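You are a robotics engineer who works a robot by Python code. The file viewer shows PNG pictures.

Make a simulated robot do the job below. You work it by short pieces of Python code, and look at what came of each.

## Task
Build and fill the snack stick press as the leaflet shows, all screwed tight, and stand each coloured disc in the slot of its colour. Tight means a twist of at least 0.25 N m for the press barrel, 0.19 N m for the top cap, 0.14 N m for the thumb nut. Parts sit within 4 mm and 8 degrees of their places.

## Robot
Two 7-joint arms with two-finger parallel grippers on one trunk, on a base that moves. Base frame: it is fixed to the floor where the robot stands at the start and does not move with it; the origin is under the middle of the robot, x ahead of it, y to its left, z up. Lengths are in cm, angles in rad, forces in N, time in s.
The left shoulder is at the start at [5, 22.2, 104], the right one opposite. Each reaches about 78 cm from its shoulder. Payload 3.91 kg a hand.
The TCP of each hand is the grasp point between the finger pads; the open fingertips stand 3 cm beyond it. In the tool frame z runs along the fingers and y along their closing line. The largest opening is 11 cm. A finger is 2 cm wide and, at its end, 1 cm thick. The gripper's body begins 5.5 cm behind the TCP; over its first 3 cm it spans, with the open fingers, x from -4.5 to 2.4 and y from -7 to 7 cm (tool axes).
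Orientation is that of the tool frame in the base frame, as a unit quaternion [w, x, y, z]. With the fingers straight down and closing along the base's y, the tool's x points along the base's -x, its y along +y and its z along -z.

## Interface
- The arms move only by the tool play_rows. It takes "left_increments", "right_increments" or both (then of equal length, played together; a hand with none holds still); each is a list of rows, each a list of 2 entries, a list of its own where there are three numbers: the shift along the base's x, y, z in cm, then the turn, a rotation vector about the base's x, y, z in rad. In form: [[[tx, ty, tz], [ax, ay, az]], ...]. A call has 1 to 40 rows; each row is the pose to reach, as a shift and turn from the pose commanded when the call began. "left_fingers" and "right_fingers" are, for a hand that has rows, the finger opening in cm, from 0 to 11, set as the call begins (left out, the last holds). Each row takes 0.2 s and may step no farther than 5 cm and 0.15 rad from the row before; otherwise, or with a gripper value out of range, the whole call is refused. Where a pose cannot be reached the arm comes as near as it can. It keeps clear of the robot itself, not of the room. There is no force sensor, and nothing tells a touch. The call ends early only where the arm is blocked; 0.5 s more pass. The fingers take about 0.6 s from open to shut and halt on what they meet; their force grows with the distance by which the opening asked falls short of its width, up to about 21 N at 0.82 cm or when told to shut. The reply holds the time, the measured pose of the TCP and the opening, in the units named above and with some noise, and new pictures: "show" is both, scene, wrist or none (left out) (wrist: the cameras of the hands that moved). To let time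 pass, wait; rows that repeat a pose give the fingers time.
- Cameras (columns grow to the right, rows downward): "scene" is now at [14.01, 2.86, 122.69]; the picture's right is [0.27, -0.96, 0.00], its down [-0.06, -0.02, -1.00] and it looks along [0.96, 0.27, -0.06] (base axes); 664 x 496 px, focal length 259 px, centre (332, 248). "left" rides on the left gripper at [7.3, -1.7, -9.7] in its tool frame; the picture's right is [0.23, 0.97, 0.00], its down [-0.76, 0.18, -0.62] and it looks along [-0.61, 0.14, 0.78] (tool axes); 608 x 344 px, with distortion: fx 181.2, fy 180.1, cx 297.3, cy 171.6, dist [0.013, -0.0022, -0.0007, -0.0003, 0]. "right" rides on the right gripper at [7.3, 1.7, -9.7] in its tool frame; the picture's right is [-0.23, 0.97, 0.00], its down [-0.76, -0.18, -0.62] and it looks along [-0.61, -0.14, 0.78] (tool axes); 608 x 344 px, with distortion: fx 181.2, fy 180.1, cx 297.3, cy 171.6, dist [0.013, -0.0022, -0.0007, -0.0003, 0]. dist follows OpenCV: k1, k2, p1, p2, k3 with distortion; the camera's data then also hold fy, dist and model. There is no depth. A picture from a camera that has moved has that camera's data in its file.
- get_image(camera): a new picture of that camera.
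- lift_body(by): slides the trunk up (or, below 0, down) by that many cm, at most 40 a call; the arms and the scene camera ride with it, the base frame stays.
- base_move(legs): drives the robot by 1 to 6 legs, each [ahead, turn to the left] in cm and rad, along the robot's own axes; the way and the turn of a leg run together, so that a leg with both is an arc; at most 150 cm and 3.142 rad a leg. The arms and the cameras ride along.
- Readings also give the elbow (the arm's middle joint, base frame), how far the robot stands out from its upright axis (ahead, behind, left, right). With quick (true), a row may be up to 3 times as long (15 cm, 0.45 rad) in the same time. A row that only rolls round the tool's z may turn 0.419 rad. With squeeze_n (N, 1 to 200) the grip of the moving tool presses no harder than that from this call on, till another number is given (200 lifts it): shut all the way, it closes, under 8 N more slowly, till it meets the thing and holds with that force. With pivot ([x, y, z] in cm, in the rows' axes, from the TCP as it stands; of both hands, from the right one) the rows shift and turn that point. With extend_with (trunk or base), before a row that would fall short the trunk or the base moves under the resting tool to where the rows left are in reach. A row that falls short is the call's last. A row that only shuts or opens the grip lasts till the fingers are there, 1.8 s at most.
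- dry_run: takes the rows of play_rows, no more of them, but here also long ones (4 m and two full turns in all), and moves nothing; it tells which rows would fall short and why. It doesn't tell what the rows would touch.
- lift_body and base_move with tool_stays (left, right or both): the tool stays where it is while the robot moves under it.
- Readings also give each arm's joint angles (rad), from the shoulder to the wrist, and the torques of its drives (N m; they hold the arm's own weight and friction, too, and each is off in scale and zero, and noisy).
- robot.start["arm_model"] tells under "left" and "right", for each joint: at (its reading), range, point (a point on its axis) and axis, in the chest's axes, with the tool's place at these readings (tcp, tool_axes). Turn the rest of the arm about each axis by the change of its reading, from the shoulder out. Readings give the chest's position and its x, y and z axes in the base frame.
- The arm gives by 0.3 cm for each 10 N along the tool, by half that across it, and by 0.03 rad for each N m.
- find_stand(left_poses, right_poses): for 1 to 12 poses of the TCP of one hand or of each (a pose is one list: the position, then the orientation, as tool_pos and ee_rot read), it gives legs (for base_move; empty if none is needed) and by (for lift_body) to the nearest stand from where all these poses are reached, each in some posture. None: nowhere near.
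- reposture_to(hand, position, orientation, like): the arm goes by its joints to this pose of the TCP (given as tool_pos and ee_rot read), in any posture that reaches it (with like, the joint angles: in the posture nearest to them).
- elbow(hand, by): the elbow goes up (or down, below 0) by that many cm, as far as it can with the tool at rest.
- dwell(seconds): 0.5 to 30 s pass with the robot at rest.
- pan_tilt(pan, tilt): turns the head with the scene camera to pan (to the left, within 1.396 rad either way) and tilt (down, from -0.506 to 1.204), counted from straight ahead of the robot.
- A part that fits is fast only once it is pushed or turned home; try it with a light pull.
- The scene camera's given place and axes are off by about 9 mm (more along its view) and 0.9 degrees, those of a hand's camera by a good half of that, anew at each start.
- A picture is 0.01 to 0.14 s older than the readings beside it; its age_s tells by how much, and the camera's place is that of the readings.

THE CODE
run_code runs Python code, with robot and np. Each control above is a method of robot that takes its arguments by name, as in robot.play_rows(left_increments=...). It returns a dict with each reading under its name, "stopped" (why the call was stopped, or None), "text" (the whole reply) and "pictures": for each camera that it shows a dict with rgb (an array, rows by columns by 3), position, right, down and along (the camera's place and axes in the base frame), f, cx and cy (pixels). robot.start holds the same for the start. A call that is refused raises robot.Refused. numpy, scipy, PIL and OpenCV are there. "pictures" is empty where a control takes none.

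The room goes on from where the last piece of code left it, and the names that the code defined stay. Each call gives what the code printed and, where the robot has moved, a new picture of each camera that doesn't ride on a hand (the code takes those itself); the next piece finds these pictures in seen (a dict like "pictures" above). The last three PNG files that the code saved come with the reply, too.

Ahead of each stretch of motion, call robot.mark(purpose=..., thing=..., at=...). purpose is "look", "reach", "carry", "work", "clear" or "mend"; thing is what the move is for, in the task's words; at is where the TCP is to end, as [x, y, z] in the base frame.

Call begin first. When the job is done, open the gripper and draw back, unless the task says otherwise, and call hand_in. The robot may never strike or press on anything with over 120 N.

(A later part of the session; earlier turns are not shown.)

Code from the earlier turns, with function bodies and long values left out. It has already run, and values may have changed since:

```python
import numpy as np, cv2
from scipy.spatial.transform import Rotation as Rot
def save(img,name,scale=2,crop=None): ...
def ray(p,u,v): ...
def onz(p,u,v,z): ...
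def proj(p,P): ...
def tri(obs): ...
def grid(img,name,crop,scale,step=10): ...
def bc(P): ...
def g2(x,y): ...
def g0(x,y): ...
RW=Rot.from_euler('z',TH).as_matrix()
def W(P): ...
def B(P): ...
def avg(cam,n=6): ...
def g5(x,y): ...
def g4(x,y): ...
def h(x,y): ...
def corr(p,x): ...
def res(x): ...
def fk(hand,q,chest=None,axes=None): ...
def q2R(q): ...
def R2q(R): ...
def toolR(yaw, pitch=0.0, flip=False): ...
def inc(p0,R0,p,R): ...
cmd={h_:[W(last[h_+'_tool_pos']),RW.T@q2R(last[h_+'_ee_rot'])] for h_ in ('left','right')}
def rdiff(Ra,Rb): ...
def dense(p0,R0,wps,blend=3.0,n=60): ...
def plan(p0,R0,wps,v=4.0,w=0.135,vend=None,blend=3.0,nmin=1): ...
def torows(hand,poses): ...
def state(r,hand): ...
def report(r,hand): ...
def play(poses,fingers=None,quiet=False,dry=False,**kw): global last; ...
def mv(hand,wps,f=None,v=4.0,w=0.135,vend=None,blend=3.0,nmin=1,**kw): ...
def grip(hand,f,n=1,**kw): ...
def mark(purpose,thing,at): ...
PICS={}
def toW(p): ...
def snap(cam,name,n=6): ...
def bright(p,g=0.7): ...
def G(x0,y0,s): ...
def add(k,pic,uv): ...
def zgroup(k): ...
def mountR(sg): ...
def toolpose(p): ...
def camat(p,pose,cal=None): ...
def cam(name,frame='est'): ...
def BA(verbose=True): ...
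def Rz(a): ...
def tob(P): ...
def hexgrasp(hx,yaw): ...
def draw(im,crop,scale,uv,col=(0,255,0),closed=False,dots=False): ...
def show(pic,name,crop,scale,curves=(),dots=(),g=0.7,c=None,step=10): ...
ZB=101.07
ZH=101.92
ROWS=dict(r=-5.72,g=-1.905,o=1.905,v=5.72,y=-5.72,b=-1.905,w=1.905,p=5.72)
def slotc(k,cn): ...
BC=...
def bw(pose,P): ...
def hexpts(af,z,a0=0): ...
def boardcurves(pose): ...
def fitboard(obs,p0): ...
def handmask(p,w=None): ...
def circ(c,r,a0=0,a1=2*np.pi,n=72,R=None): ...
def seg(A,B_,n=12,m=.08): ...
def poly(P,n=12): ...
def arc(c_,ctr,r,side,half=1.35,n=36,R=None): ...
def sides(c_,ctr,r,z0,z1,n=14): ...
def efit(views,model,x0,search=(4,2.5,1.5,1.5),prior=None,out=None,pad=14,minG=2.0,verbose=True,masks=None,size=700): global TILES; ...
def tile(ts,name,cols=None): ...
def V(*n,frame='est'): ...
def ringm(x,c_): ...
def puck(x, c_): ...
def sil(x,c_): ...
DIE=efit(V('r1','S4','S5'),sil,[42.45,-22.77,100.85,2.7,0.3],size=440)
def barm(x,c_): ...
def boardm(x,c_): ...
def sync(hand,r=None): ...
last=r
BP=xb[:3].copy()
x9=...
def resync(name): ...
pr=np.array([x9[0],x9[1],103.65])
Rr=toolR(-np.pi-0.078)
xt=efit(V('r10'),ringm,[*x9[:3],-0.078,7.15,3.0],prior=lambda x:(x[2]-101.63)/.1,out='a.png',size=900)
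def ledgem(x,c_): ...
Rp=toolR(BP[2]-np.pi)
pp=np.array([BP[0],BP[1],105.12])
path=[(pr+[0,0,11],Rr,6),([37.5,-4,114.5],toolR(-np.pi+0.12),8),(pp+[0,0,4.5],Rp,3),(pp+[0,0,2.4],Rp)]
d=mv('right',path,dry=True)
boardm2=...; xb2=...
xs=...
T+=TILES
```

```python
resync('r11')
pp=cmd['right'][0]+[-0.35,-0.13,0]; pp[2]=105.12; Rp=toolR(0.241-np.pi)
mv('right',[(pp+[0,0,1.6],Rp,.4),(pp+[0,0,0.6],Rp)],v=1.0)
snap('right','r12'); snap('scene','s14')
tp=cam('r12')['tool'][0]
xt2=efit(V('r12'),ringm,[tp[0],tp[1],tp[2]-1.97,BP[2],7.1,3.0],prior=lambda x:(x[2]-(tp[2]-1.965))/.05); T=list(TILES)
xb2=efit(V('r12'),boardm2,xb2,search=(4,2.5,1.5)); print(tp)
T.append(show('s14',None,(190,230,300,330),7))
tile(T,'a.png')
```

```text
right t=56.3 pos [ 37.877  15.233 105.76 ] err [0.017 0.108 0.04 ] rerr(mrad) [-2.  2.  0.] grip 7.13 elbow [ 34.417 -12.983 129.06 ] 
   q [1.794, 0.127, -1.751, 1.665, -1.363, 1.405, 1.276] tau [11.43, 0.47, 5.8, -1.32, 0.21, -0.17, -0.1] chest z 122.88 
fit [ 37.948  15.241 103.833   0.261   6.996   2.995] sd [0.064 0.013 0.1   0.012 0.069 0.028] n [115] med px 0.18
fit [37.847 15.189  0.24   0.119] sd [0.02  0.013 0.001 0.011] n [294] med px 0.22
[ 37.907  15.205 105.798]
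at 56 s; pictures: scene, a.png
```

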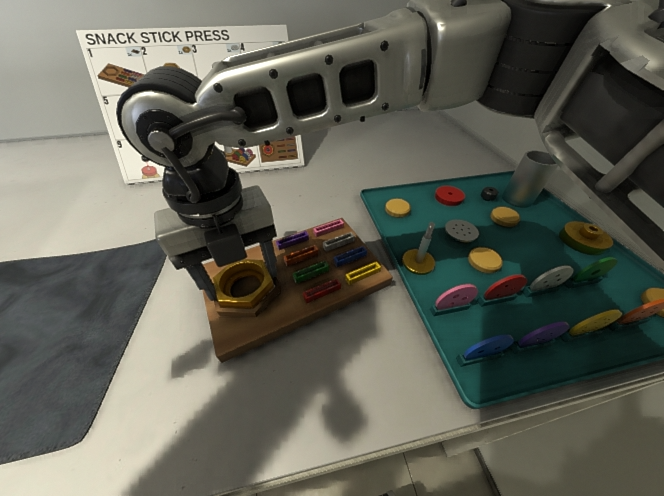

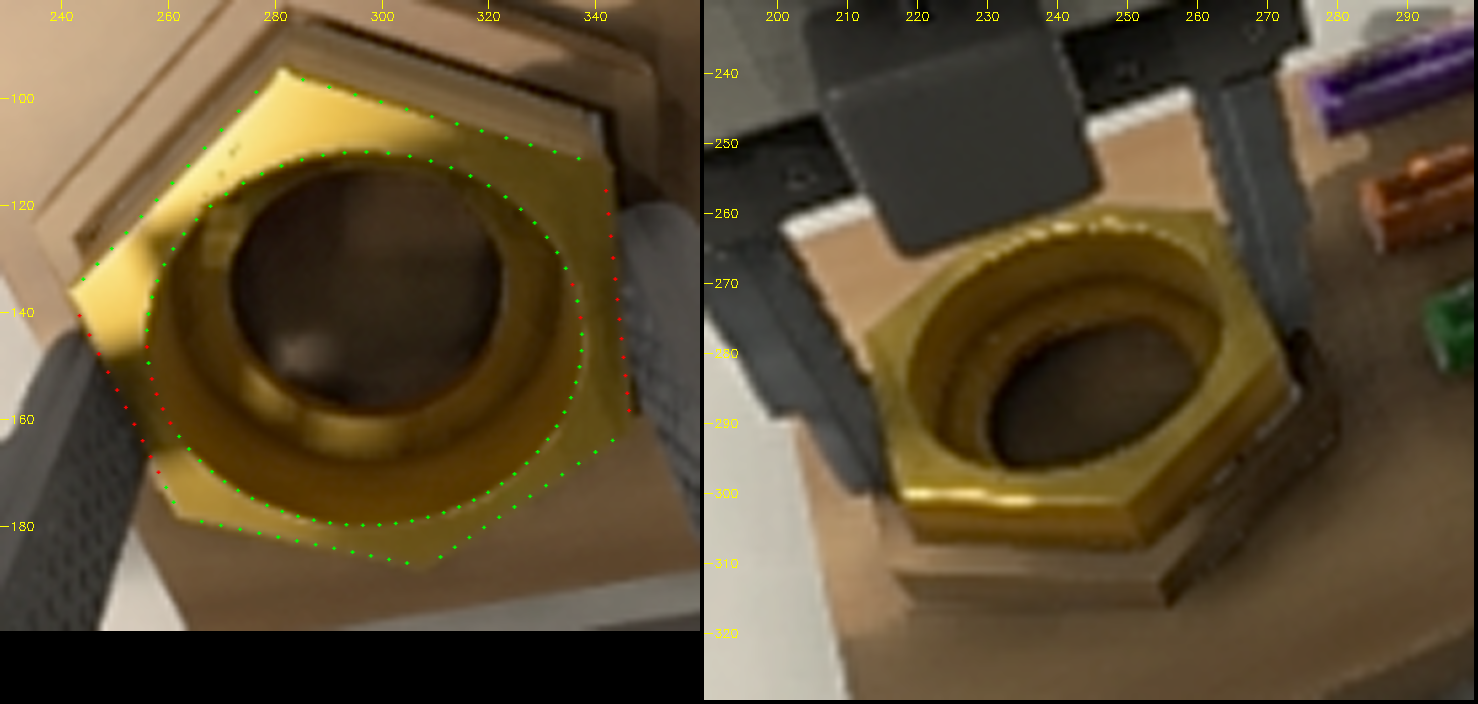

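```python
def Jac(hand,r):
    t,Rt,pts,axs=fk(hand,r[hand+'_joint angles']); Rc=RW.T@np.array(r['chest axes']).T
    J=np.zeros((6,7))
    for i in range(7): J[:3,i]=Rc@np.cross(axs[i],(t-pts[i])/100); J[3:,i]=Rc@axs[i]
    return J
def dF(hand,r0,r1):
    J=Jac(hand,r1); dt=np.array(r1[hand+'_joint torques'])-np.array(r0[hand+'_joint torques']); sg=np.array([.7,.6,.4,.4,.1,.1,.06])
    A=np.vstack([J.T/sg[:,None],np.diag([1/30,1/30,1/50,1/.3,1/.3,1/.5])]); f=np.linalg.lstsq(A,np.r_[dt/sg,np.zeros(6)],rcond=None)[0]
    print('   force by hand (N)',f[:3].round(1),'torque',f[3:].round(2)); return f
r0=last
pp=pp+[-0.05,-0.03,-0.2]
mark('work','hex ring',pp)
r=mv('right',[(pp,Rp)],v=0.5); dF('right',r0,r)
snap('right','r13'); snap('scene','s15')
tp=cam('r13')['tool'][0]
xt2=efit(V('r13'),ringm,[tp[0],tp[1],tp[2]-1.97,BP[2],7.1,3.0],prior=lambda x:(x[5]-2.995)/.003); T=list(TILES)
xb2=efit(V('r13'),boardm2,xb2,search=(4,2.5,1.5)); print(tp)
T.append(show('s15',None,(190,230,300,330),7))
tile(T,'a.png')
```

```text
right t=57.1 pos [ 37.881  15.296 105.53 ] err [0.071 0.201 0.61 ] rerr(mrad) [-2.  2. -2.] grip 7.13 elbow [ 34.412 -12.786 129.05 ] 
   q [1.787, 0.126, -1.754, 1.662, -1.368, 1.401, 1.276] tau [7.43, -1.25, 2.84, -0.49, 0.34, -0.43, -0.09] chest z 122.9 
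   force by hand (N) [ -0.8   2.1 -11.5] torque [-0.11 -0.02 -0.01]
fit [ 37.955  15.283 103.55    0.261   6.993   2.995] sd [0.028 0.013 0.044 0.012 0.041 0.006] n [115] med px 0.17
fit [37.879 15.231  0.239  0.128] sd [0.02  0.013 0.001 0.011] n [285] med px 0.25
[ 37.917  15.248 105.523]
at 57 s; pictures: scene, a.png
```

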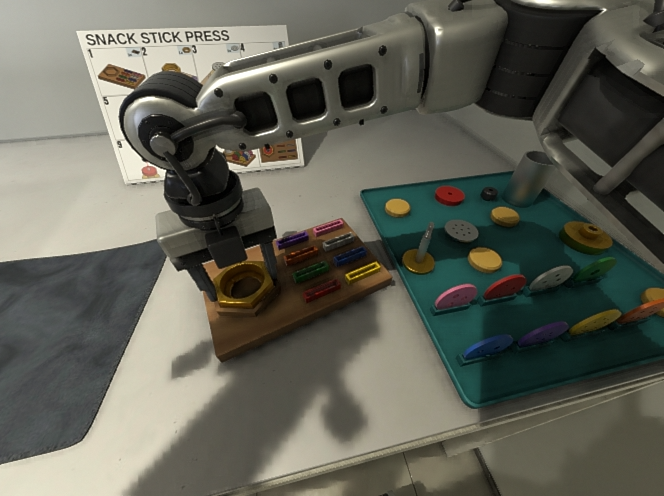

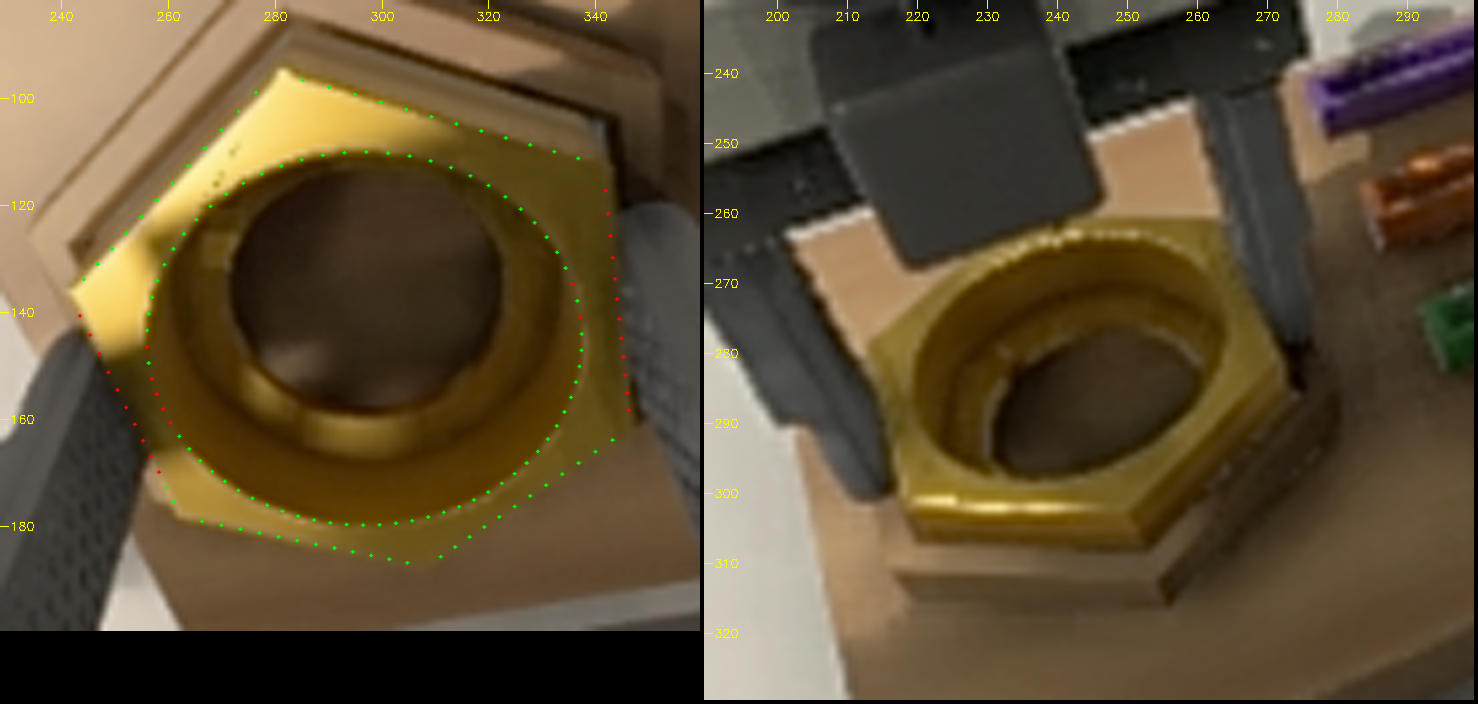

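```python
def ringside(x,c_):
    top=hexpts(x[4],x[2],x[3])+[x[0],x[1],0]; bot=top-[0,0,x[6]]; L_=[poly(top),circ(x[:3],x[5])]
    for i in range(6):
        mid=(top[i]+top[(i+1)%6])/2; nrm=mid-[x[0],x[1],x[2]]; nrm/=np.linalg.norm(nrm); d=c_['position']-mid
        if VIS.setdefault((id(c_),i),nrm@d/np.linalg.norm(d)>.25): L_.append(seg(bot[i],bot[(i+1)%6],20))
    return L_
T=[]
for hh in (2.0,2.4):
    VIS={}; efit(V('s13'),ringside,[*xs,hh],prior=lambda x:[(x[2]-105.55)/.02,(x[3]-.24)/.01],search=(2,1.5),size=480)
T+=TILES
VIS={}; efit(V('r1','S5','s11'),ringside,[35.96,-31.15,101.6,-.08,7.2,2.98,2.2],search=(2,1.5),size=480); T+=TILES
VIS={}; efit(V('r10'),ringside,[*xt,2.2],prior=lambda x:[(x[2]-101.63)/.02],search=(2,1.5),size=480); T+=TILES
def sock(x,c_):
    top=hexpts(8.87,x[2],.24)+[x[0],x[1],0]; ti=hexpts(7.42,x[2],.24)+[x[0],x[1],0]
    return [poly(top),poly(ti),seg(top[2]-[0,0,x[3]],top[3]-[0,0,x[3]]),seg(top[3]-[0,0,x[3]],top[4]-[0,0,x[3]]),seg(ti[0]-[0,0,x[4]],ti[1]-[0,0,x[4]]),seg(ti[5]-[0,0,x[4]],ti[0]-[0,0,x[4]])]
efit(V('s12'),sock,[38.03,15.13,101.97,.85,.85],prior=lambda x:[(x[2]-101.97)/.02],search=(2,1.5),size=480); T+=TILES
tile(T,'a.png',3)
```

```text
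fit [ 38.227  15.23  105.55    0.245   7.194   2.985   2.202] sd [0.041 0.019 0.04  0.013 0.039 0.017 0.051] n [183] med px 0.15
fit [ 38.227  15.23  105.55    0.245   7.194   2.985   2.202] sd [0.041 0.019 0.04  0.013 0.039 0.017 0.051] n [183] med px 0.15
fit [ 35.987 -31.164 101.556  -0.075   7.276   2.974   2.04 ] sd [0.013 0.022 0.024 0.01  0.026 0.013 0.045] n [184, 184, 184] med px 0.18
fit [ 35.946 -31.021 101.63   -0.08    7.077   2.988   2.05 ] sd [0.027 0.018 0.04  0.01  0.035 0.015 0.096] n [135] med px 0.17
fit [ 38.395  15.218 101.617   1.408   0.875] sd [0.105 0.036 0.139 0.108 0.054] n [171] med px 0.21
at 57 s; pictures: a.png
```

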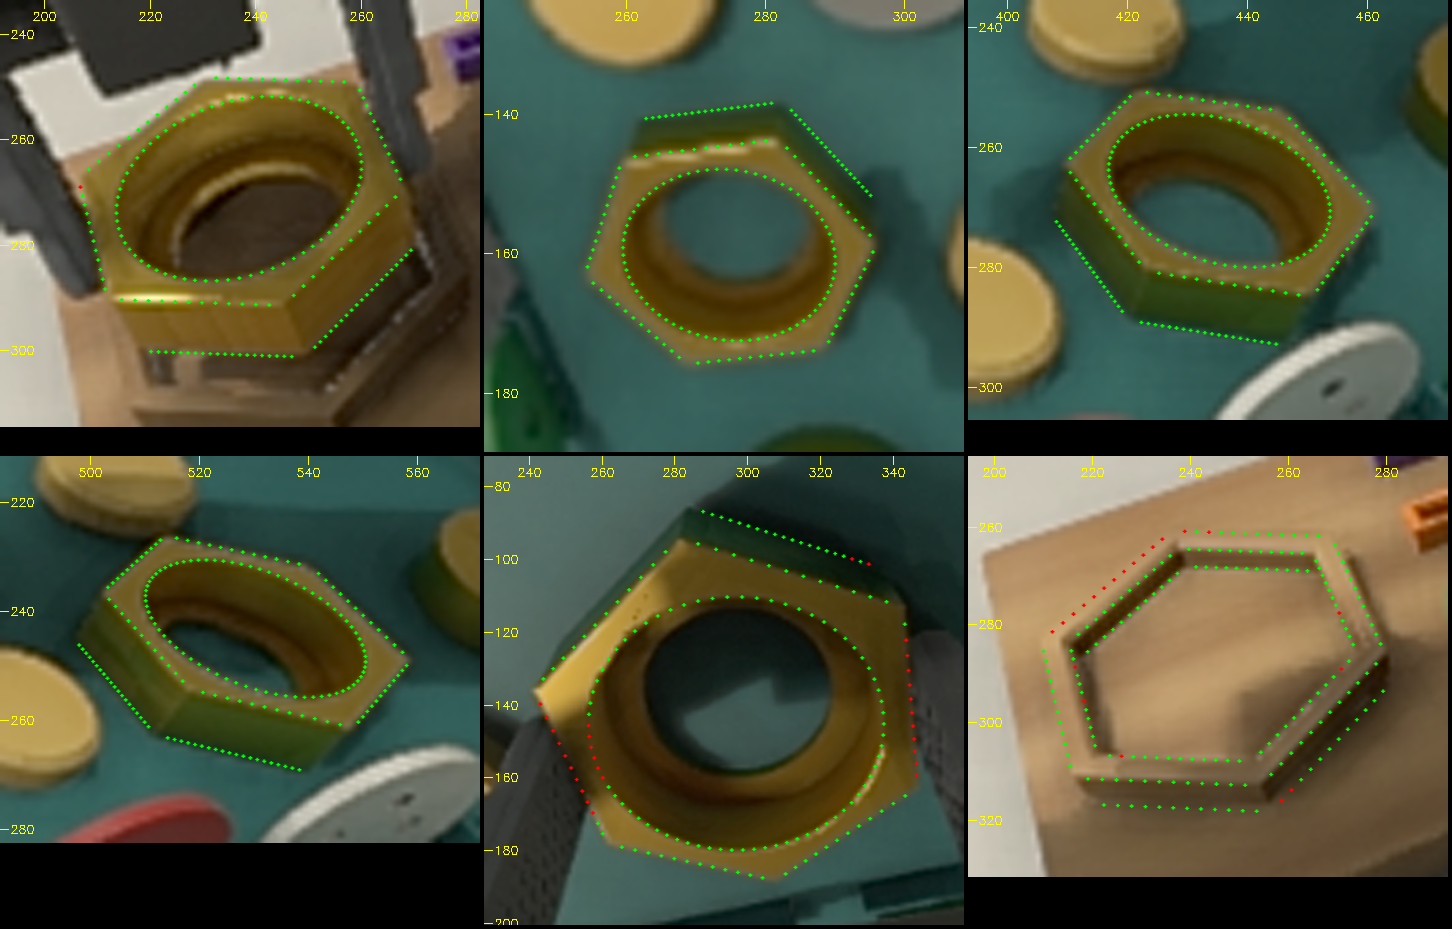

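```python
views=V('r2','r4','r7','r8','r11','r13','s12','s15')
for i,(k,c_) in enumerate(views): c_['i']=i
P0=[[77.93,-14.14,.2385,0],[69.45,-19.18,.365,0],[38.06,15.18,.242,0],[38.0,15.15,.241,0],[37.81,15.13,.24,0],[37.88,15.23,.24,0.1],[38,15.12,.24,0],[37.9,15.12,.24,0]]
# shape: slot height, wall height, row pitch, col0, col pitch, slot len, slot wid, half width, left, right, hex out, hex in
SH0=[1.13,.85,3.81,-9.44,-6.79,5.45,1.18,7.92,5.665,-20.06,8.87,7.42]
def shape(s_,pose,c_,key,hexv=True):
    hs,hw,rp,c0_,cp,sl_,sw,hw_,lf,rt,ho,hi=s_; L_=[]
    for j in range(2):
        for i in range(4):
            cx,cy=(i-1.5)*rp,c0_+j*cp
            top=bw(pose,[[cx-sw/2,cy+sl_/2,ZB+hs],[cx-sw/2,cy-sl_/2,ZB+hs],[cx+sw/2,cy-sl_/2,ZB+hs],[cx+sw/2,cy+sl_/2,ZB+hs]]); ctr=top.mean(0)
            for e in range(4):
                A,B_=top[e],top[(e+1)%4]; n_=12 if e%2==0 else 3; mid=(A+B_)/2; nr=(mid-ctr)/np.linalg.norm(mid-ctr); d=c_['position']-mid; cs=nr@d/np.linalg.norm(d)
                vis=VIS.setdefault((key,j,i,e),2 if cs>.3 else (1 if cs<-.02 else 0))
                if vis==1 or (vis==2 and c_['cam']!='scene'): L_.append(seg(A,B_,n_,.15))
                if vis==2: L_.append(seg(A-[0,0,hs],B_-[0,0,hs],n_,.15))
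    q=bw(pose,[[-hw_,lf,ZB],[-hw_,rt,ZB],[hw_,rt,ZB],[hw_,lf,ZB]]); L_.append(poly(q,30))
    if hexv: L_+= [poly(bw(pose,hexpts(ho,ZB+hw)),8),poly(bw(pose,hexpts(hi,ZB+hw)),8)]
    return L_
def full(x,c_):
    i=c_['i']; pose=x[15+4*i:19+4*i]; L_=shape(x[:12],pose,c_,i,i not in(4,5,7))
    if i in (5,7): L_.append(circ(bw(pose,[x[12],x[13],ZB+x[14]]),2.99,n=100))
    return L_
VIS={}
xf=efit(views,full,np.r_[SH0,0.05,0.05,2.33,np.ravel(P0)],search=(2.5,1.5,1.2),prior=lambda x:x[18::4]/.1,size=480,verbose=False)
print(xf[:15]); print(xf[15:].reshape(-1,4)); tile(TILES,'a.png',3)
```

```text
[  1.193   1.077   3.775  -9.342  -6.756   5.372   1.149   7.864   5.685 -19.951   8.715   7.236   0.028   0.064   2.295]
[[ 77.871 -14.154   0.238   0.144]
 [ 69.367 -19.24    0.366   0.162]
 [ 38.032  15.148   0.242   0.109]
 [ 37.956  14.851   0.23    0.152]
 [ 37.89   15.12    0.238   0.085]
 [ 37.945  15.218   0.239   0.172]
 [ 37.789  15.022   0.246   0.265]
 [ 37.802  15.032   0.252   0.177]]
at 57 s; pictures: a.png
```

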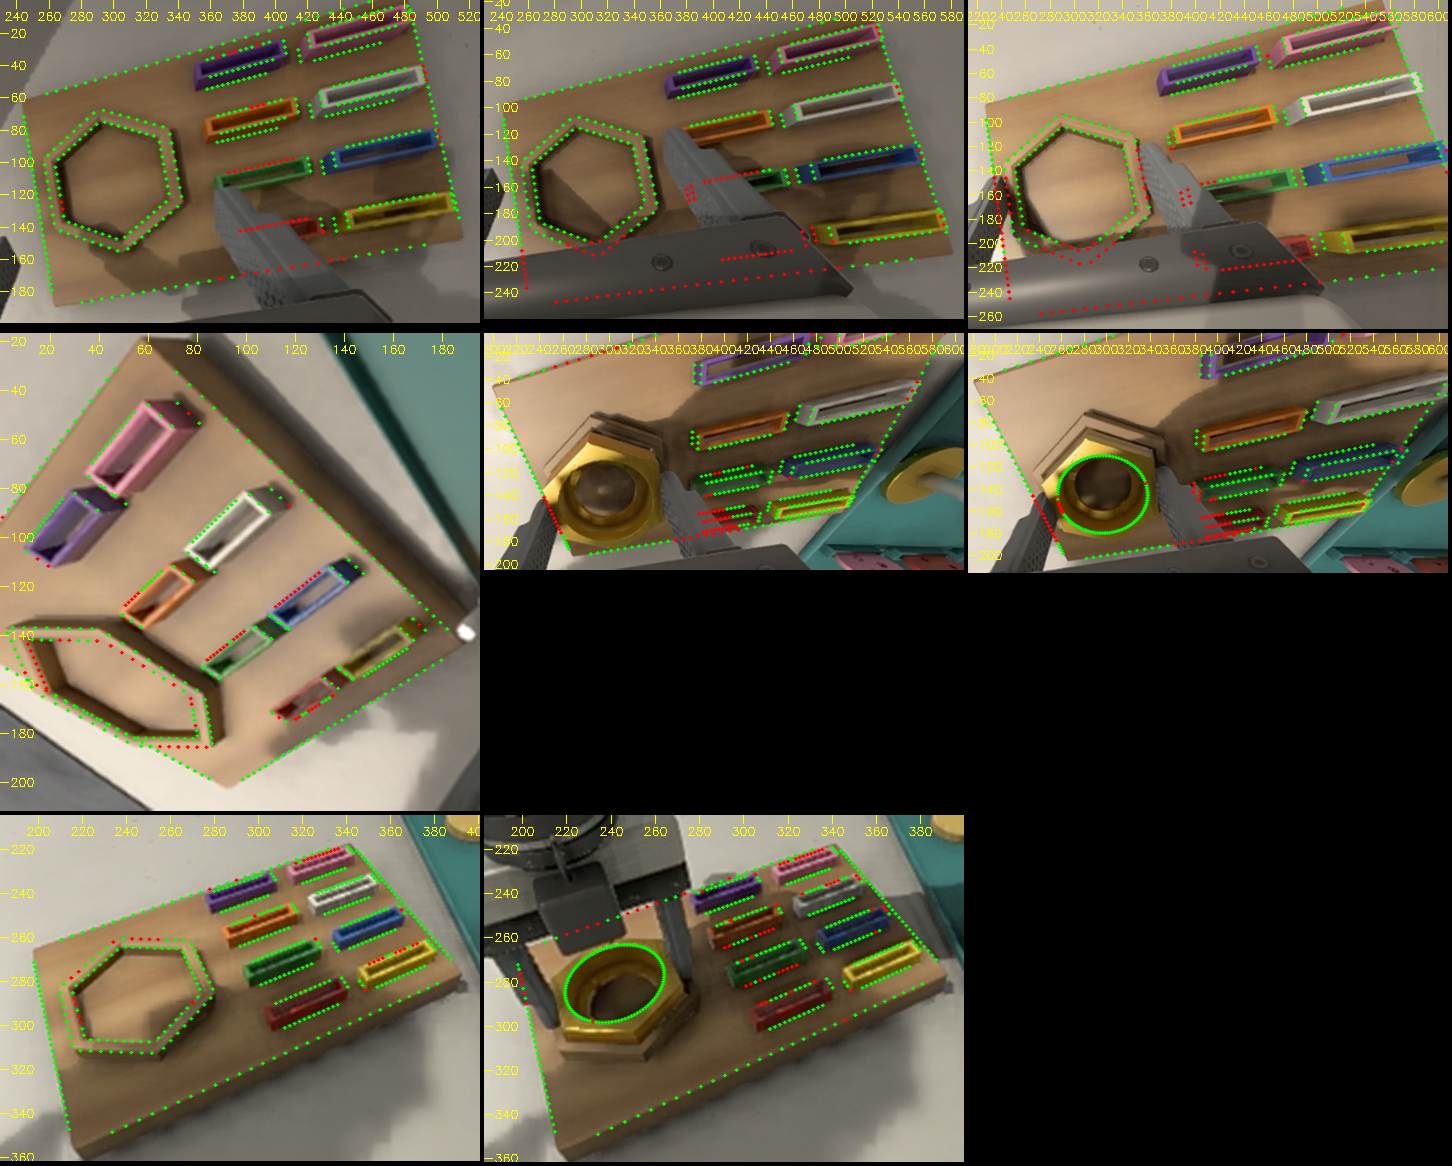

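```python
SH=xf[:12].copy(); ZB0=ZB
def go(hand,wps,f=None,hold=0,check=True,**kw):
    pk={k:kw.pop(k) for k in ('v','w','vend','blend') if k in kw}
    ps=[tuple(cmd[hand])]*hold+plan(*cmd[hand],wps,**pk)
    if check:
        d=robot.dry_run(**{hand+'_increments':torows(hand,ps)})
        if 'every row' not in d['text']: raise RuntimeError(d['text'])
    r=play({hand:ps},{hand:f},**kw)
    if r['stopped']: raise RuntimeError(r['stopped'])
    return r
Rd=toolR(-np.pi+0.0); pd_=np.array([42.4,-22.85,103.55])
mark('clear','hex ring',pp+[0,0,6])
play({'right':[(pp+[0,0,0.55],Rp)]},{'right':8.2})
mark('reach','grey die',pd_)
go('right',[(pp+[0,0,7],Rp,5),([41,-8,114],toolR(-np.pi+0.1),6),([42.3,-21,113.5],Rd,4),(pd_+[0,0,3.5],Rd)],v=4.5)
snap('right','r14'); snap('scene','s16')
xd=efit(V('r14'),sil,[42.4,-22.85,100.89,2.82,0.3],prior=lambda x:(x[2]-100.89)/.03); T=list(TILES)
efit(V('r14','r8','r1','s16','S5'),lambda x,c_:[circ(x[:3],x[3])],DIE[:4],size=350); T+=TILES[1:2]
T.append(show('s16',None,(190,230,300,330),6)); T.append(show('r14',None,(200,20,420,220),3.2,step=20))
tile(T,'a.png',2); print(cam('r14')['tool'][0])
```

```text
right t=57.9 pos [ 37.799  15.254 105.47 ] err [-0.011  0.159  0.   ] rerr(mrad) [ 0.  2. -2.] grip 8.12 elbow [ 34.412 -12.786 129.05 ] 
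   q [1.787, 0.126, -1.754, 1.667, -1.368, 1.4, 1.281] tau [10.87, 0.63, 4.46, -1.21, 0.0, -0.02, -0.03] chest z 122.88 
right t=61.0 pos [ 42.378 -22.698 107.06 ] err [-0.022  0.152  0.01 ] rerr(mrad) [-1. -4. -2.] grip 8.14 elbow [ 18.044 -38.348 125.74 ] 
   q [1.866, 1.192, -1.824, 1.833, -1.463, 1.562, 0.644] tau [8.84, -1.84, 5.44, -1.26, -0.1, -0.06, -0.05] chest z 122.7 
fit [ 42.435 -22.853 100.89    2.808   0.107] sd [0.035 0.016 0.06  0.018 0.15 ] n [72] med px 0.11
fit [ 42.4   -22.848 100.776   2.837] sd [0.013 0.012 0.025 0.009] n [72, 30, 72, 69, 72] med px 0.21
[ 42.384 -22.731 107.002]
at 61 s; pictures: scene, a.png
```

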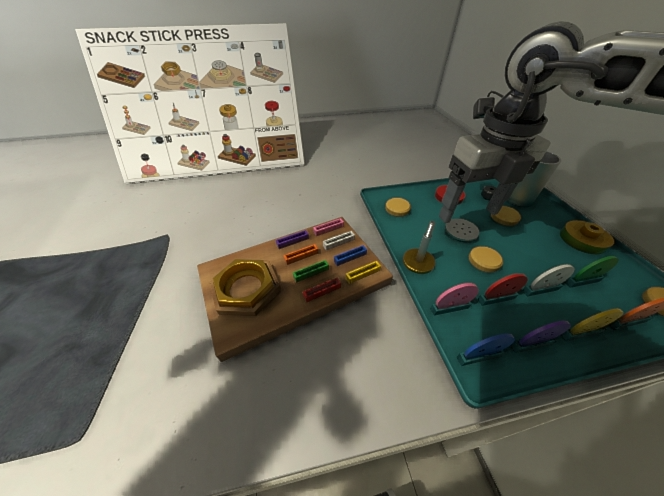

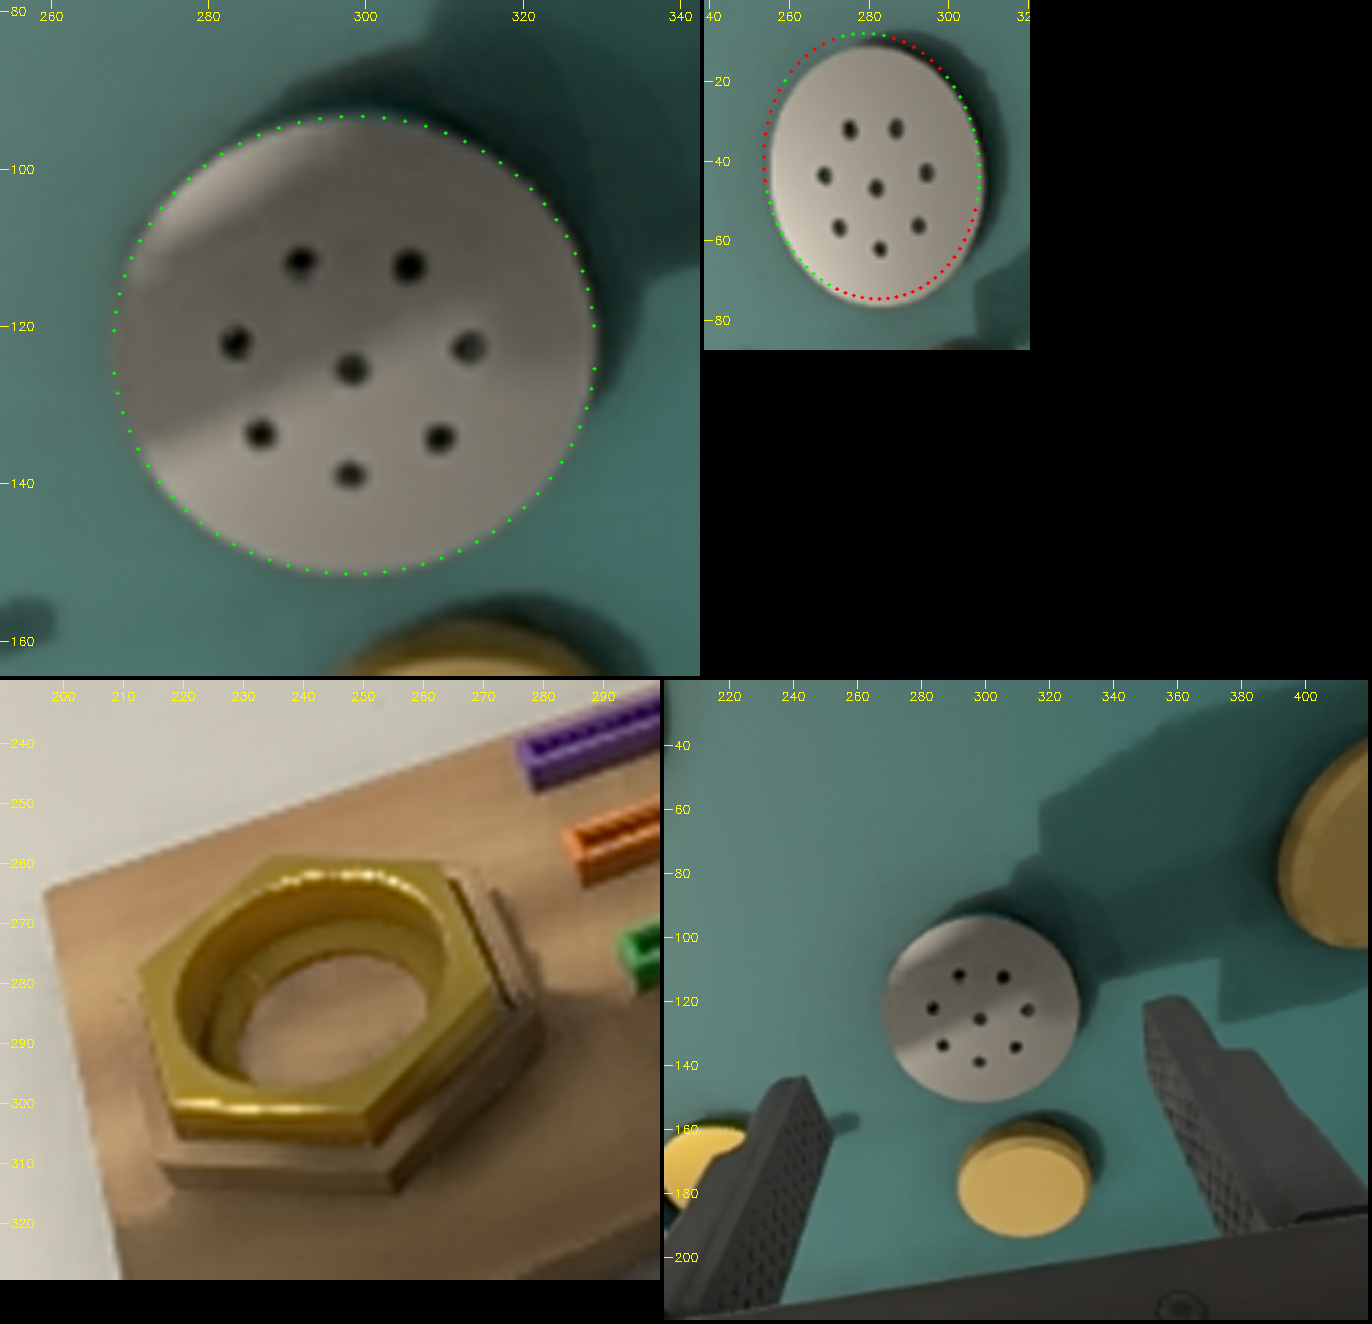

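```python
def blob(name,uv,rad=3.5,dark=True):
    g=PICS[name]['rgb'].astype(float).sum(2); u,v=uv
    for _ in range(4):
        yy,xx=np.mgrid[int(v-rad-2):int(v+rad+3),int(u-rad-2):int(u+rad+3)]; d=np.hypot(xx-u,yy-v); pa=g[yy,xx]
        bg=np.median(pa[(d>rad)&(d<rad+1.5)]); w=np.clip((bg-pa)*(1 if dark else -1)-.1*bg,0,None)*(d<=rad); u,v=(w*xx).sum()/w.sum(),(w*yy).sum()/w.sum()
    return u,v
u14=blob('r14',(298.3,125.5)); print(u14, onz(cam('r14'),*u14,100.89))
for k,uv in (('s16',None),('S5',None),('s11',None)):
    q=proj(cam(k),[42.42,-22.85,100.89])[0]; b_=blob(k,q,2); print(k,q,b_,tri([(cam('r14'),*u14),(cam(k),*b_)]))
resync('r14')
c_=onz(cam('r14'),*u14,100.89); pd_=np.array([c_[0],c_[1],103.45])
mark('reach','grey die',pd_)
go('right',[(pd_+[0,0,1.5],Rd,1),(pd_,Rd)],f=6.7,v=1.8)
snap('right','r15')
q=proj(cam('r15'),c_)[0]; u15=blob('r15',q,4.5); print(q,u15,tri([(cam('r14'),*u14),(cam('r15'),*u15)]))
xd=efit(V('r15'),lambda x,c_:[circ(x[:3],2.82)],[*c_[:2],100.78],out='a.png'); print(cam('r15')['tool'][0])
```

```text
(np.float64(298.1086784299604), np.float64(125.05027007562117)) [ 42.502 -22.831 100.89 ]
s16 [462.509 227.554] (np.float64(461.77202472952087), np.float64(228.18894899536326)) (array([ 42.444, -22.801, 100.727]), [0.02, 0.02])
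S5 [372.628 257.833] (np.float64(372.5), np.float64(258.0)) (array([ 42.461, -22.837, 100.815]), [0.02, 0.02])
s11 [462.071 228.391] (np.float64(461.3818181818181), np.float64(229.10401691331924)) (array([ 42.432, -22.805, 100.714]), [0.01, 0.01])
right t=62.2 pos [ 42.564 -22.796 103.62 ] err [0.062 0.035 0.17 ] rerr(mrad) [-1. -4. -2.] grip 6.75 elbow [ 18.209 -38.341 124.74 ] 
   q [1.791, 1.19, -1.848, 1.831, -1.511, 1.478, 0.644] tau [9.14, -1.11, 5.56, -0.76, -0.05, -0.08, -0.01] chest z 122.7 
[297.751 145.663] (np.float64(298.3542735202725), np.float64(146.03054921193515)) (array([ 42.605, -22.878, 101.135]), [0.02, 0.02])
fit [ 42.452 -22.87  100.885] sd [0.022 0.012 0.037] n [71] med px 0.09
[ 42.566 -22.803 103.634]
at 62 s; pictures: scene, a.png
```

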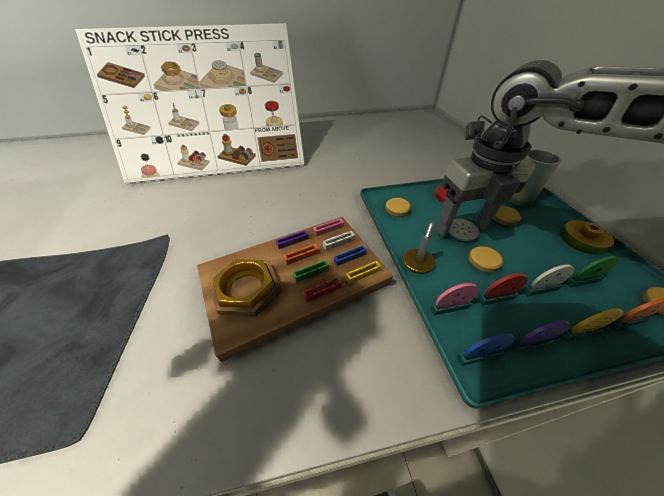

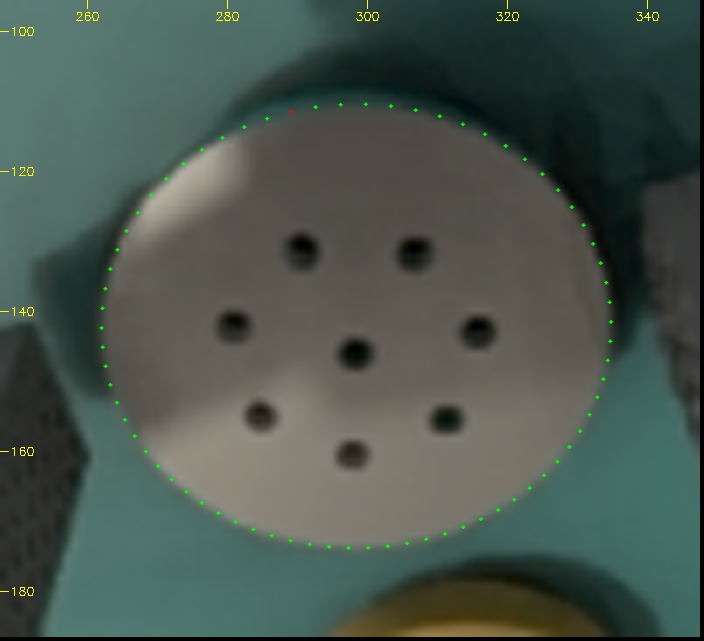

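```python
pd_=cmd['right'][0]+[-0.1,-0.03,-0.16]
play({'right':[(pd_,Rd)]})
r=grip('right',0)
snap('right','r16')
def tfit(name,model,x0,**kw):
    # fit in a frame at the TCP with z up along the fingers' axis
    c_=camat(PICS[name],(np.zeros(3),np.diag([1.,-1,-1]))); return efit([(name,c_)],model,x0,**kw)
def tiltR(a_,b_): return Rot.from_rotvec([a_,b_,0]).as_matrix()
def tcirc(r_): return lambda x,c_:[circ(x[:3],r_,R=tiltR(x[3],x[4]))]
xh=tfit('r16',tcirc(2.82),[0,0,-2.6,0,0],out='a.png')
```

```text
right t=62.7 pos [ 42.545 -22.896 103.25 ] err [ 0.142 -0.035 -0.04 ] rerr(mrad) [-1. -4. -2.] grip 6.75 elbow [ 18.203 -38.619 124.67 ] 
   q [1.787, 1.192, -1.848, 1.834, -1.515, 1.473, 0.648] tau [8.83, -1.41, 5.58, -0.82, -0.08, -0.05, -0.01] chest z 122.7 
right t=63.7 pos [ 42.393 -22.899 103.28 ] err [-0.01  -0.038 -0.01 ] rerr(mrad) [-1. -4. -2.] grip 5.56 elbow [ 18.203 -38.619 124.67 ] 
   q [1.787, 1.194, -1.848, 1.834, -1.515, 1.475, 0.646] tau [9.1, -2.02, 5.59, -0.81, -0.05, 0.02, -0.02] chest z 122.7 
fit [-0.025 -0.002 -2.512  0.016  0.003] sd [0.053 0.024 0.11  0.015 0.022] n [51] med px 0.08
at 64 s; pictures: scene, a.png
```

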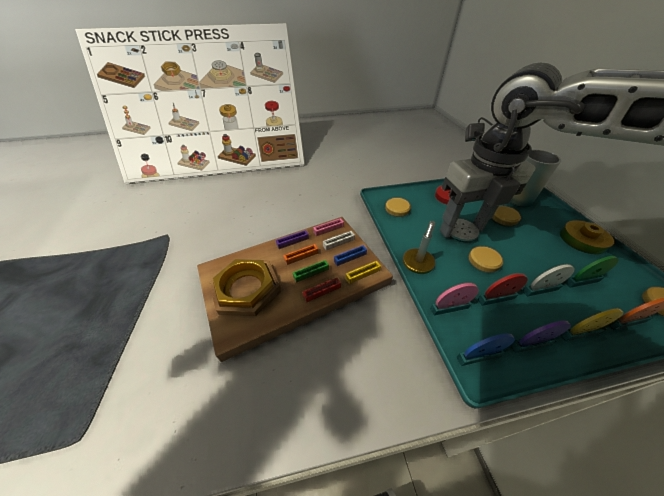

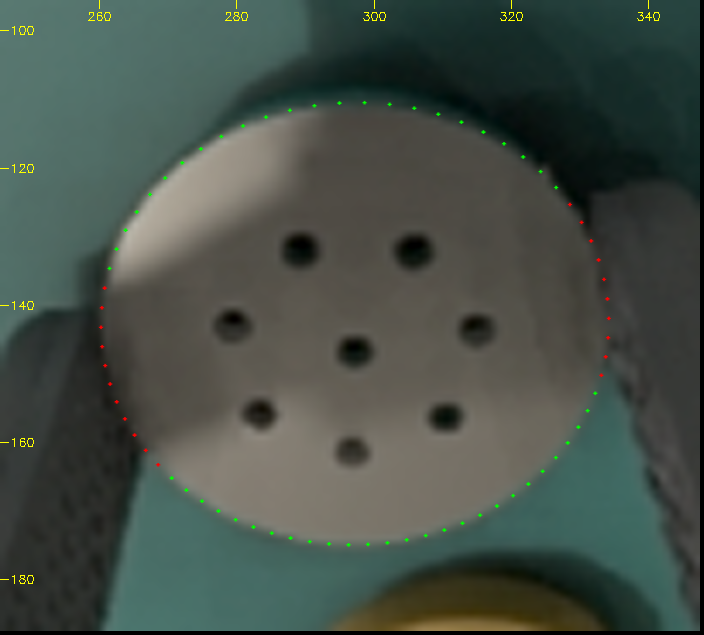

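```python
AX=np.array([37.92,15.2]); ZR=103.47
Ra=toolR(-np.pi+0.2)
mark('carry','grey die',[*AX,ZR+3.1])
go('right',[(pd_+[0,0,10.3],Rd,5),([40.5,-6,113.5],toolR(-np.pi+0.1),7),([*AX,ZR+7],Ra,2.5),([*AX,ZR+5.2],Ra)],v=4.2)
snap('right','r17'); snap('scene','s17')
xh=tfit('r17',tcirc(2.82),xh); T=list(TILES)
def held(name,xh):
    tp,tR=cam(name)['tool']; return tp+tR@(np.array(xh[:3])*[1,-1,-1])
def ownmask(name,curves,grow=2):
    m=np.zeros(PICS[name]['rgb'].shape[:2],np.uint8); c_=cam(name)
    cv2.fillConvexPoly(m,cv2.convexHull(np.round(proj(c_,np.vstack(curves))).astype(np.int32)),1); return cv2.dilate(m,np.ones((2*grow+1,2*grow+1),np.uint8))
hd=held('r17',xh); print('die',hd)
def bshape(x,c_): return shape(SH,x,c_,'b',False)
VIS={}; xb=efit(V('r17'),bshape,[37.92,15.17,.24,.15],search=(3,2,1.5))
xr=efit(V('r17'),lambda x,c_:[circ(x[:3],2.99,n=120)],[*xb[:2],ZR],masks=[ownmask('r17',[circ(hd,2.82)[0],circ(hd-[0,0,.45],2.82)[0]])],prior=lambda x:(x[2]-(ZB+xb[3]+2.25))/.03); T+=TILES
xs1=efit(V('s17'),lambda x,c_:[circ(x[:3],2.82)],hd,prior=lambda x:(x[2]-hd[2])/.02,search=(2,1.5)); T+=TILES
xs2=efit(V('s17'),lambda x,c_:[circ(x[:3],2.99,n=120)],xr,masks=[ownmask('s17',[circ(xs1,2.82)[0],circ(xs1-[0,0,.45],2.82)[0]],1)],prior=lambda x:(x[2]-xr[2])/.02,search=(2,1.5)); T+=TILES
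print('wrist shift',xr-hd,'head shift',xs2-xs1); tile(T,'a.png',2)
```

```text
right t=66.9 pos [ 37.968  15.271 108.7  ] err [0.048 0.071 0.03 ] rerr(mrad) [-1.  6. -5.] grip 5.56 elbow [ 33.887 -12.906 130.29 ] 
   q [1.841, 0.131, -1.705, 1.641, -1.302, 1.459, 1.299] tau [11.86, 1.78, 5.45, -1.55, -0.05, -0.08, -0.02] chest z 122.81 
fit [ 0.015 -0.009 -2.603  0.028  0.059] sd [0.068 0.028 0.146 0.021 0.031] n [51] med px 0.13
die [ 37.989  15.218 106.084]
fit [37.893 15.177  0.238  0.089] sd [0.019 0.014 0.001 0.015] n [274] med px 0.17
fit [ 37.868  15.229 103.409] sd [0.021 0.022 0.059] n [46] med px 0.13
fit [ 37.831  15.091 106.337] sd [0.173 0.058 0.178] n [66] med px 0.19
fit [ 37.898  15.155 103.412] sd [0.038 0.026 0.041] n [62] med px 0.13
wrist shift [-0.122  0.011 -2.675] head shift [ 0.067  0.064 -2.924]
at 67 s; pictures: scene, a.png
```

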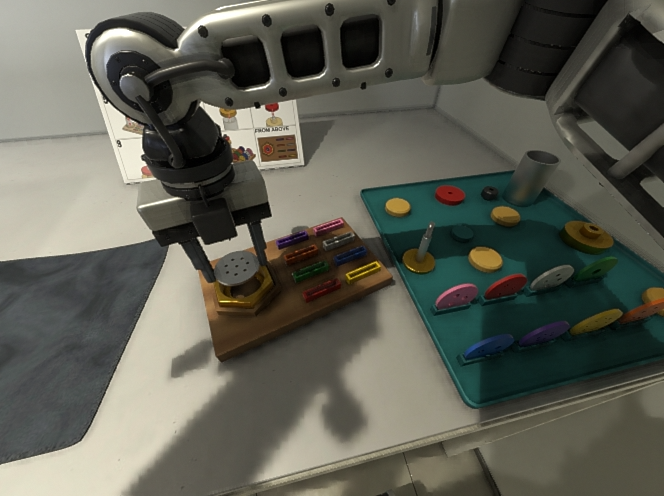

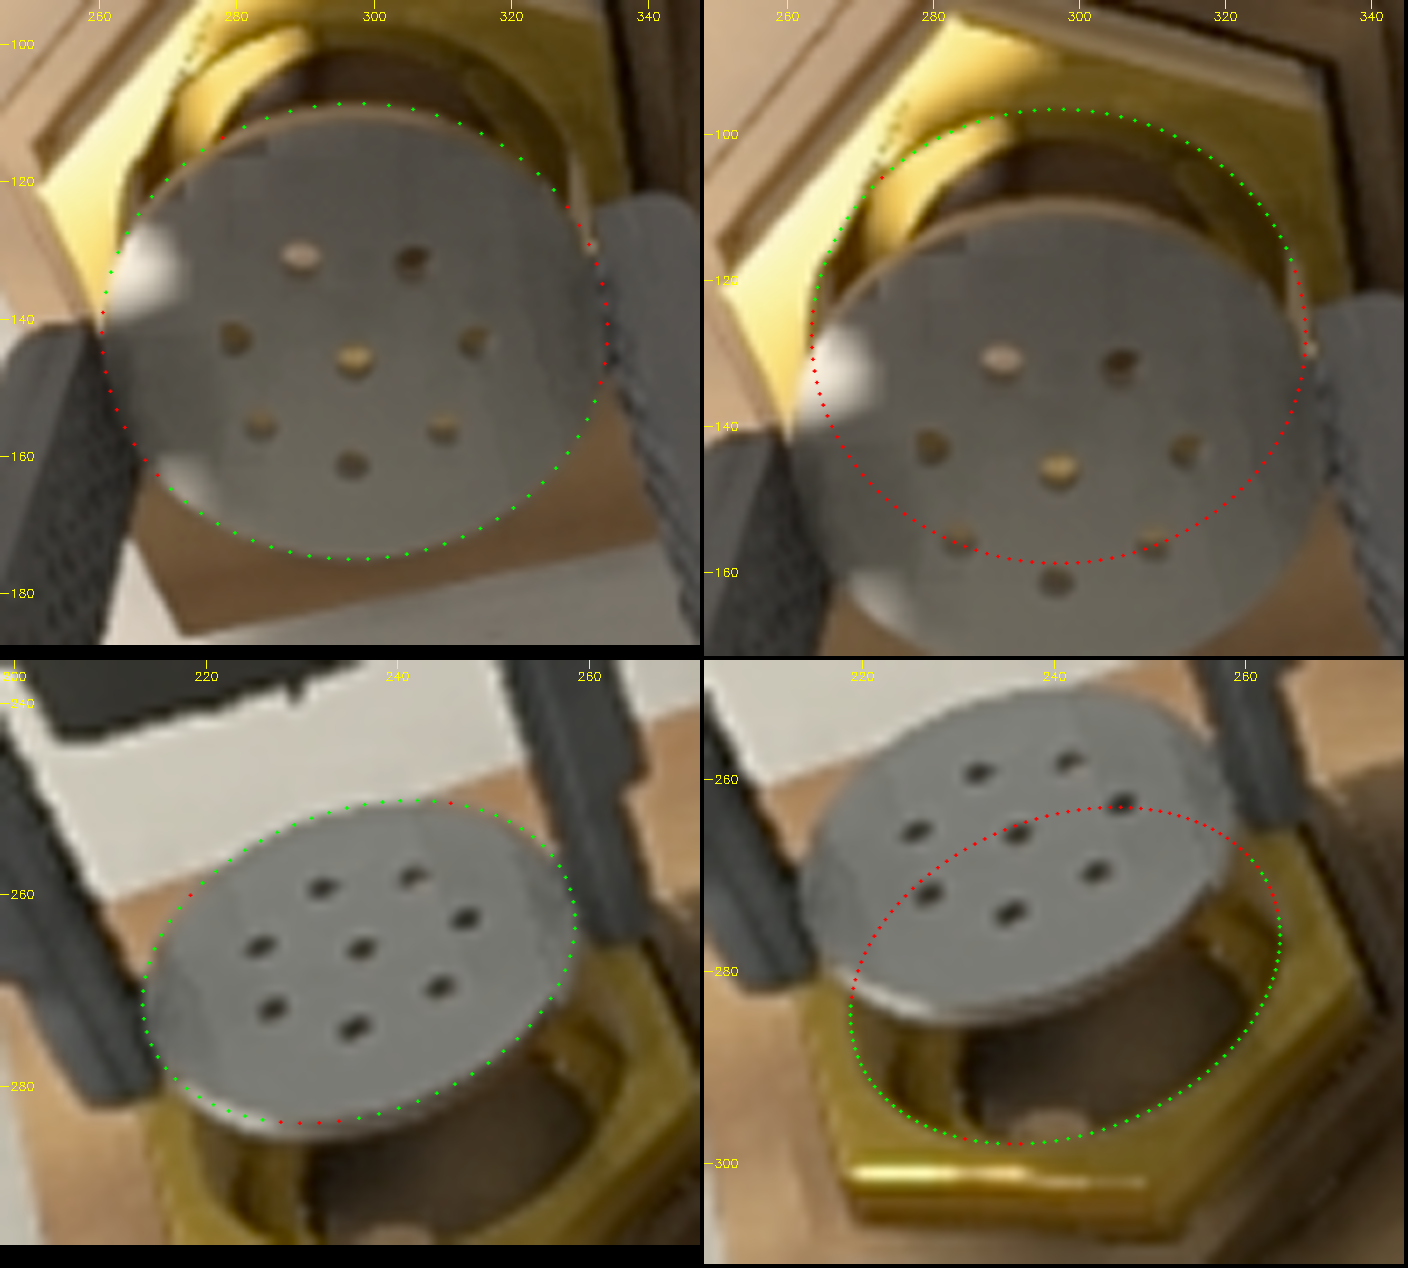

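```python
resync('r17')
pa=cmd['right'][0]+[-0.08,0.02,0]; pa[2]=106.45
go('right',[(pa,Ra)],v=1.0)
snap('right','r18'); snap('scene','s18')
hd=held('r18',[-0.025,0,-2.51]); print(hd)
VIS={}; xb=efit(V('r18'),bshape,xb,search=(3,2,1.5))
T=[show('r18',None,(230,80,370,200),5,[circ([xb[0]-.025,xb[1]+.05,ZB+xb[3]+2.25],2.99)[0]]),show('s18',None,(200,240,290,320),7.5)]
tile(T,'a.png')
```

```text
right t=68.1 pos [ 37.947  15.193 106.54 ] err [ 0.043 -0.055  0.09 ] rerr(mrad) [-0. -4.  4.] grip 5.56 elbow [ 34.048 -13.199 129.75 ] 
   q [1.819, 0.129, -1.752, 1.665, -1.34, 1.401, 1.309] tau [11.5, 0.43, 5.09, -1.15, 0.12, -0.11, 0.04] chest z 123.01 
[ 37.92   15.194 104.056]
fit [37.971 15.168  0.238  0.136] sd [0.013 0.012 0.001 0.012] n [283] med px 0.16
at 68 s; pictures: scene, a.png
```

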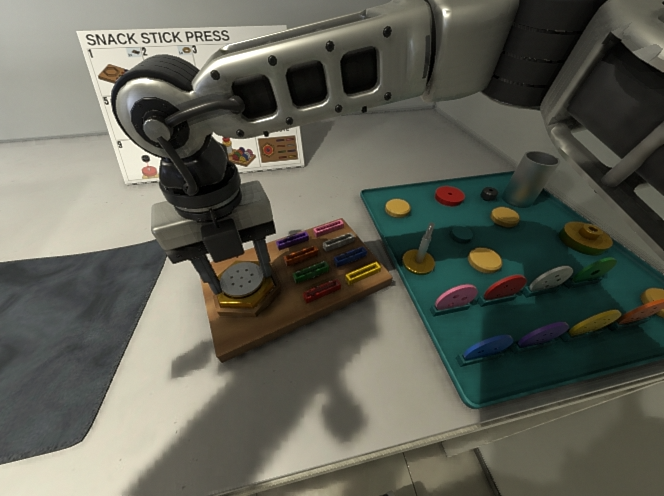

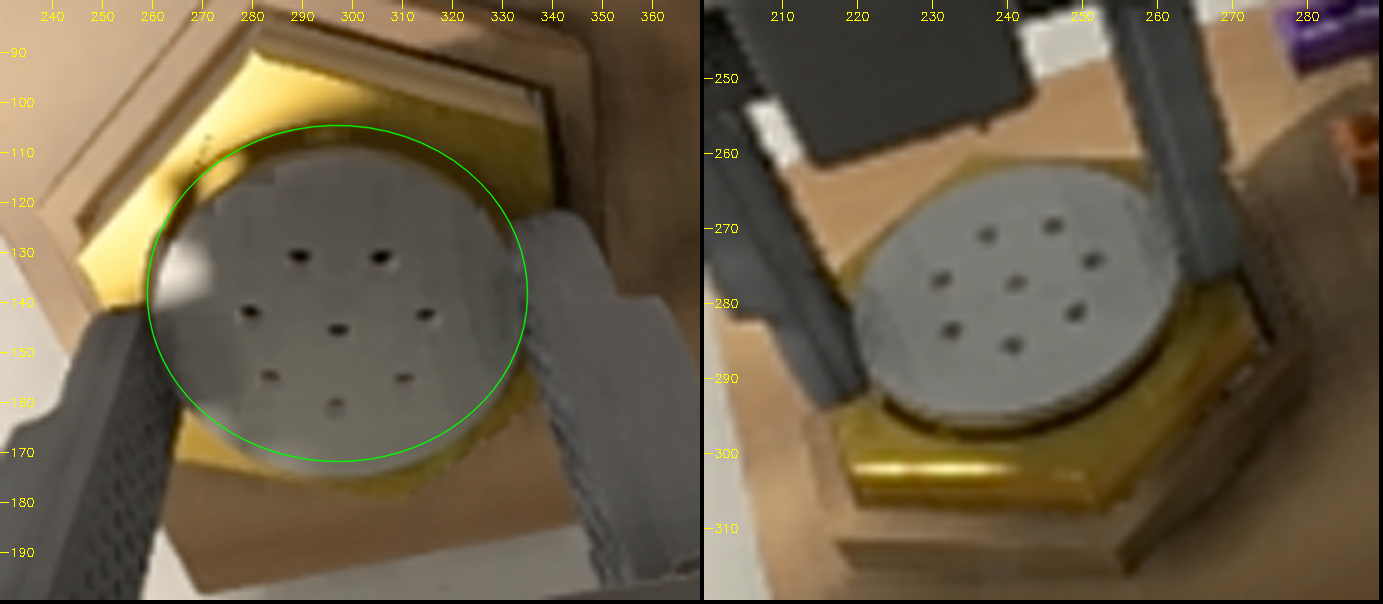

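```python
grip('right',7.2)
snap('right','r19'); snap('scene','s19')
T=[show('r19',None,(230,80,370,200),5),show('s19',None,(200,240,290,320),7.5)]
tile(T,'a.png')
# barrel, from views with a wide base
def barm(x,c_): return [circ(x[:3],x[3])]
bb=efit(V('S5','s11','s18'),barm,[49.27,-40.94,109.,2.58],search=(2,1.5),size=400); T=list(TILES)
T.append(show('r1',None,(310,150,400,220),4.5,[circ([bb[0],bb[1],99.5],2.9)[0]]))
T.append(show('s11',None,(490,140,580,215),6,[circ([bb[0],bb[1],99.5],2.9)[0],circ(bb[:3],2.9)[0]]))
T.append(show('r14',None,(400,0,608,150),2.5,[circ([bb[0],bb[1],99.5],2.9)[0]],step=20))
tile(T,'b.png',3)
```

```text
right t=68.7 pos [ 37.92   15.204 106.54 ] err [ 0.015 -0.044  0.09 ] rerr(mrad) [-0. -4.  4.] grip 7.14 elbow [ 34.048 -13.199 129.75 ] 
   q [1.819, 0.127, -1.754, 1.665, -1.34, 1.401, 1.309] tau [10.99, 0.88, 4.71, -1.55, 0.03, -0.03, -0.03] chest z 123.01 
fit [ 50.013 -41.705 108.537   2.628] sd [0.145 0.187 0.096 0.021] n [72, 72, 72] med px 0.11
at 69 s; pictures: scene, a.png, b.png
```

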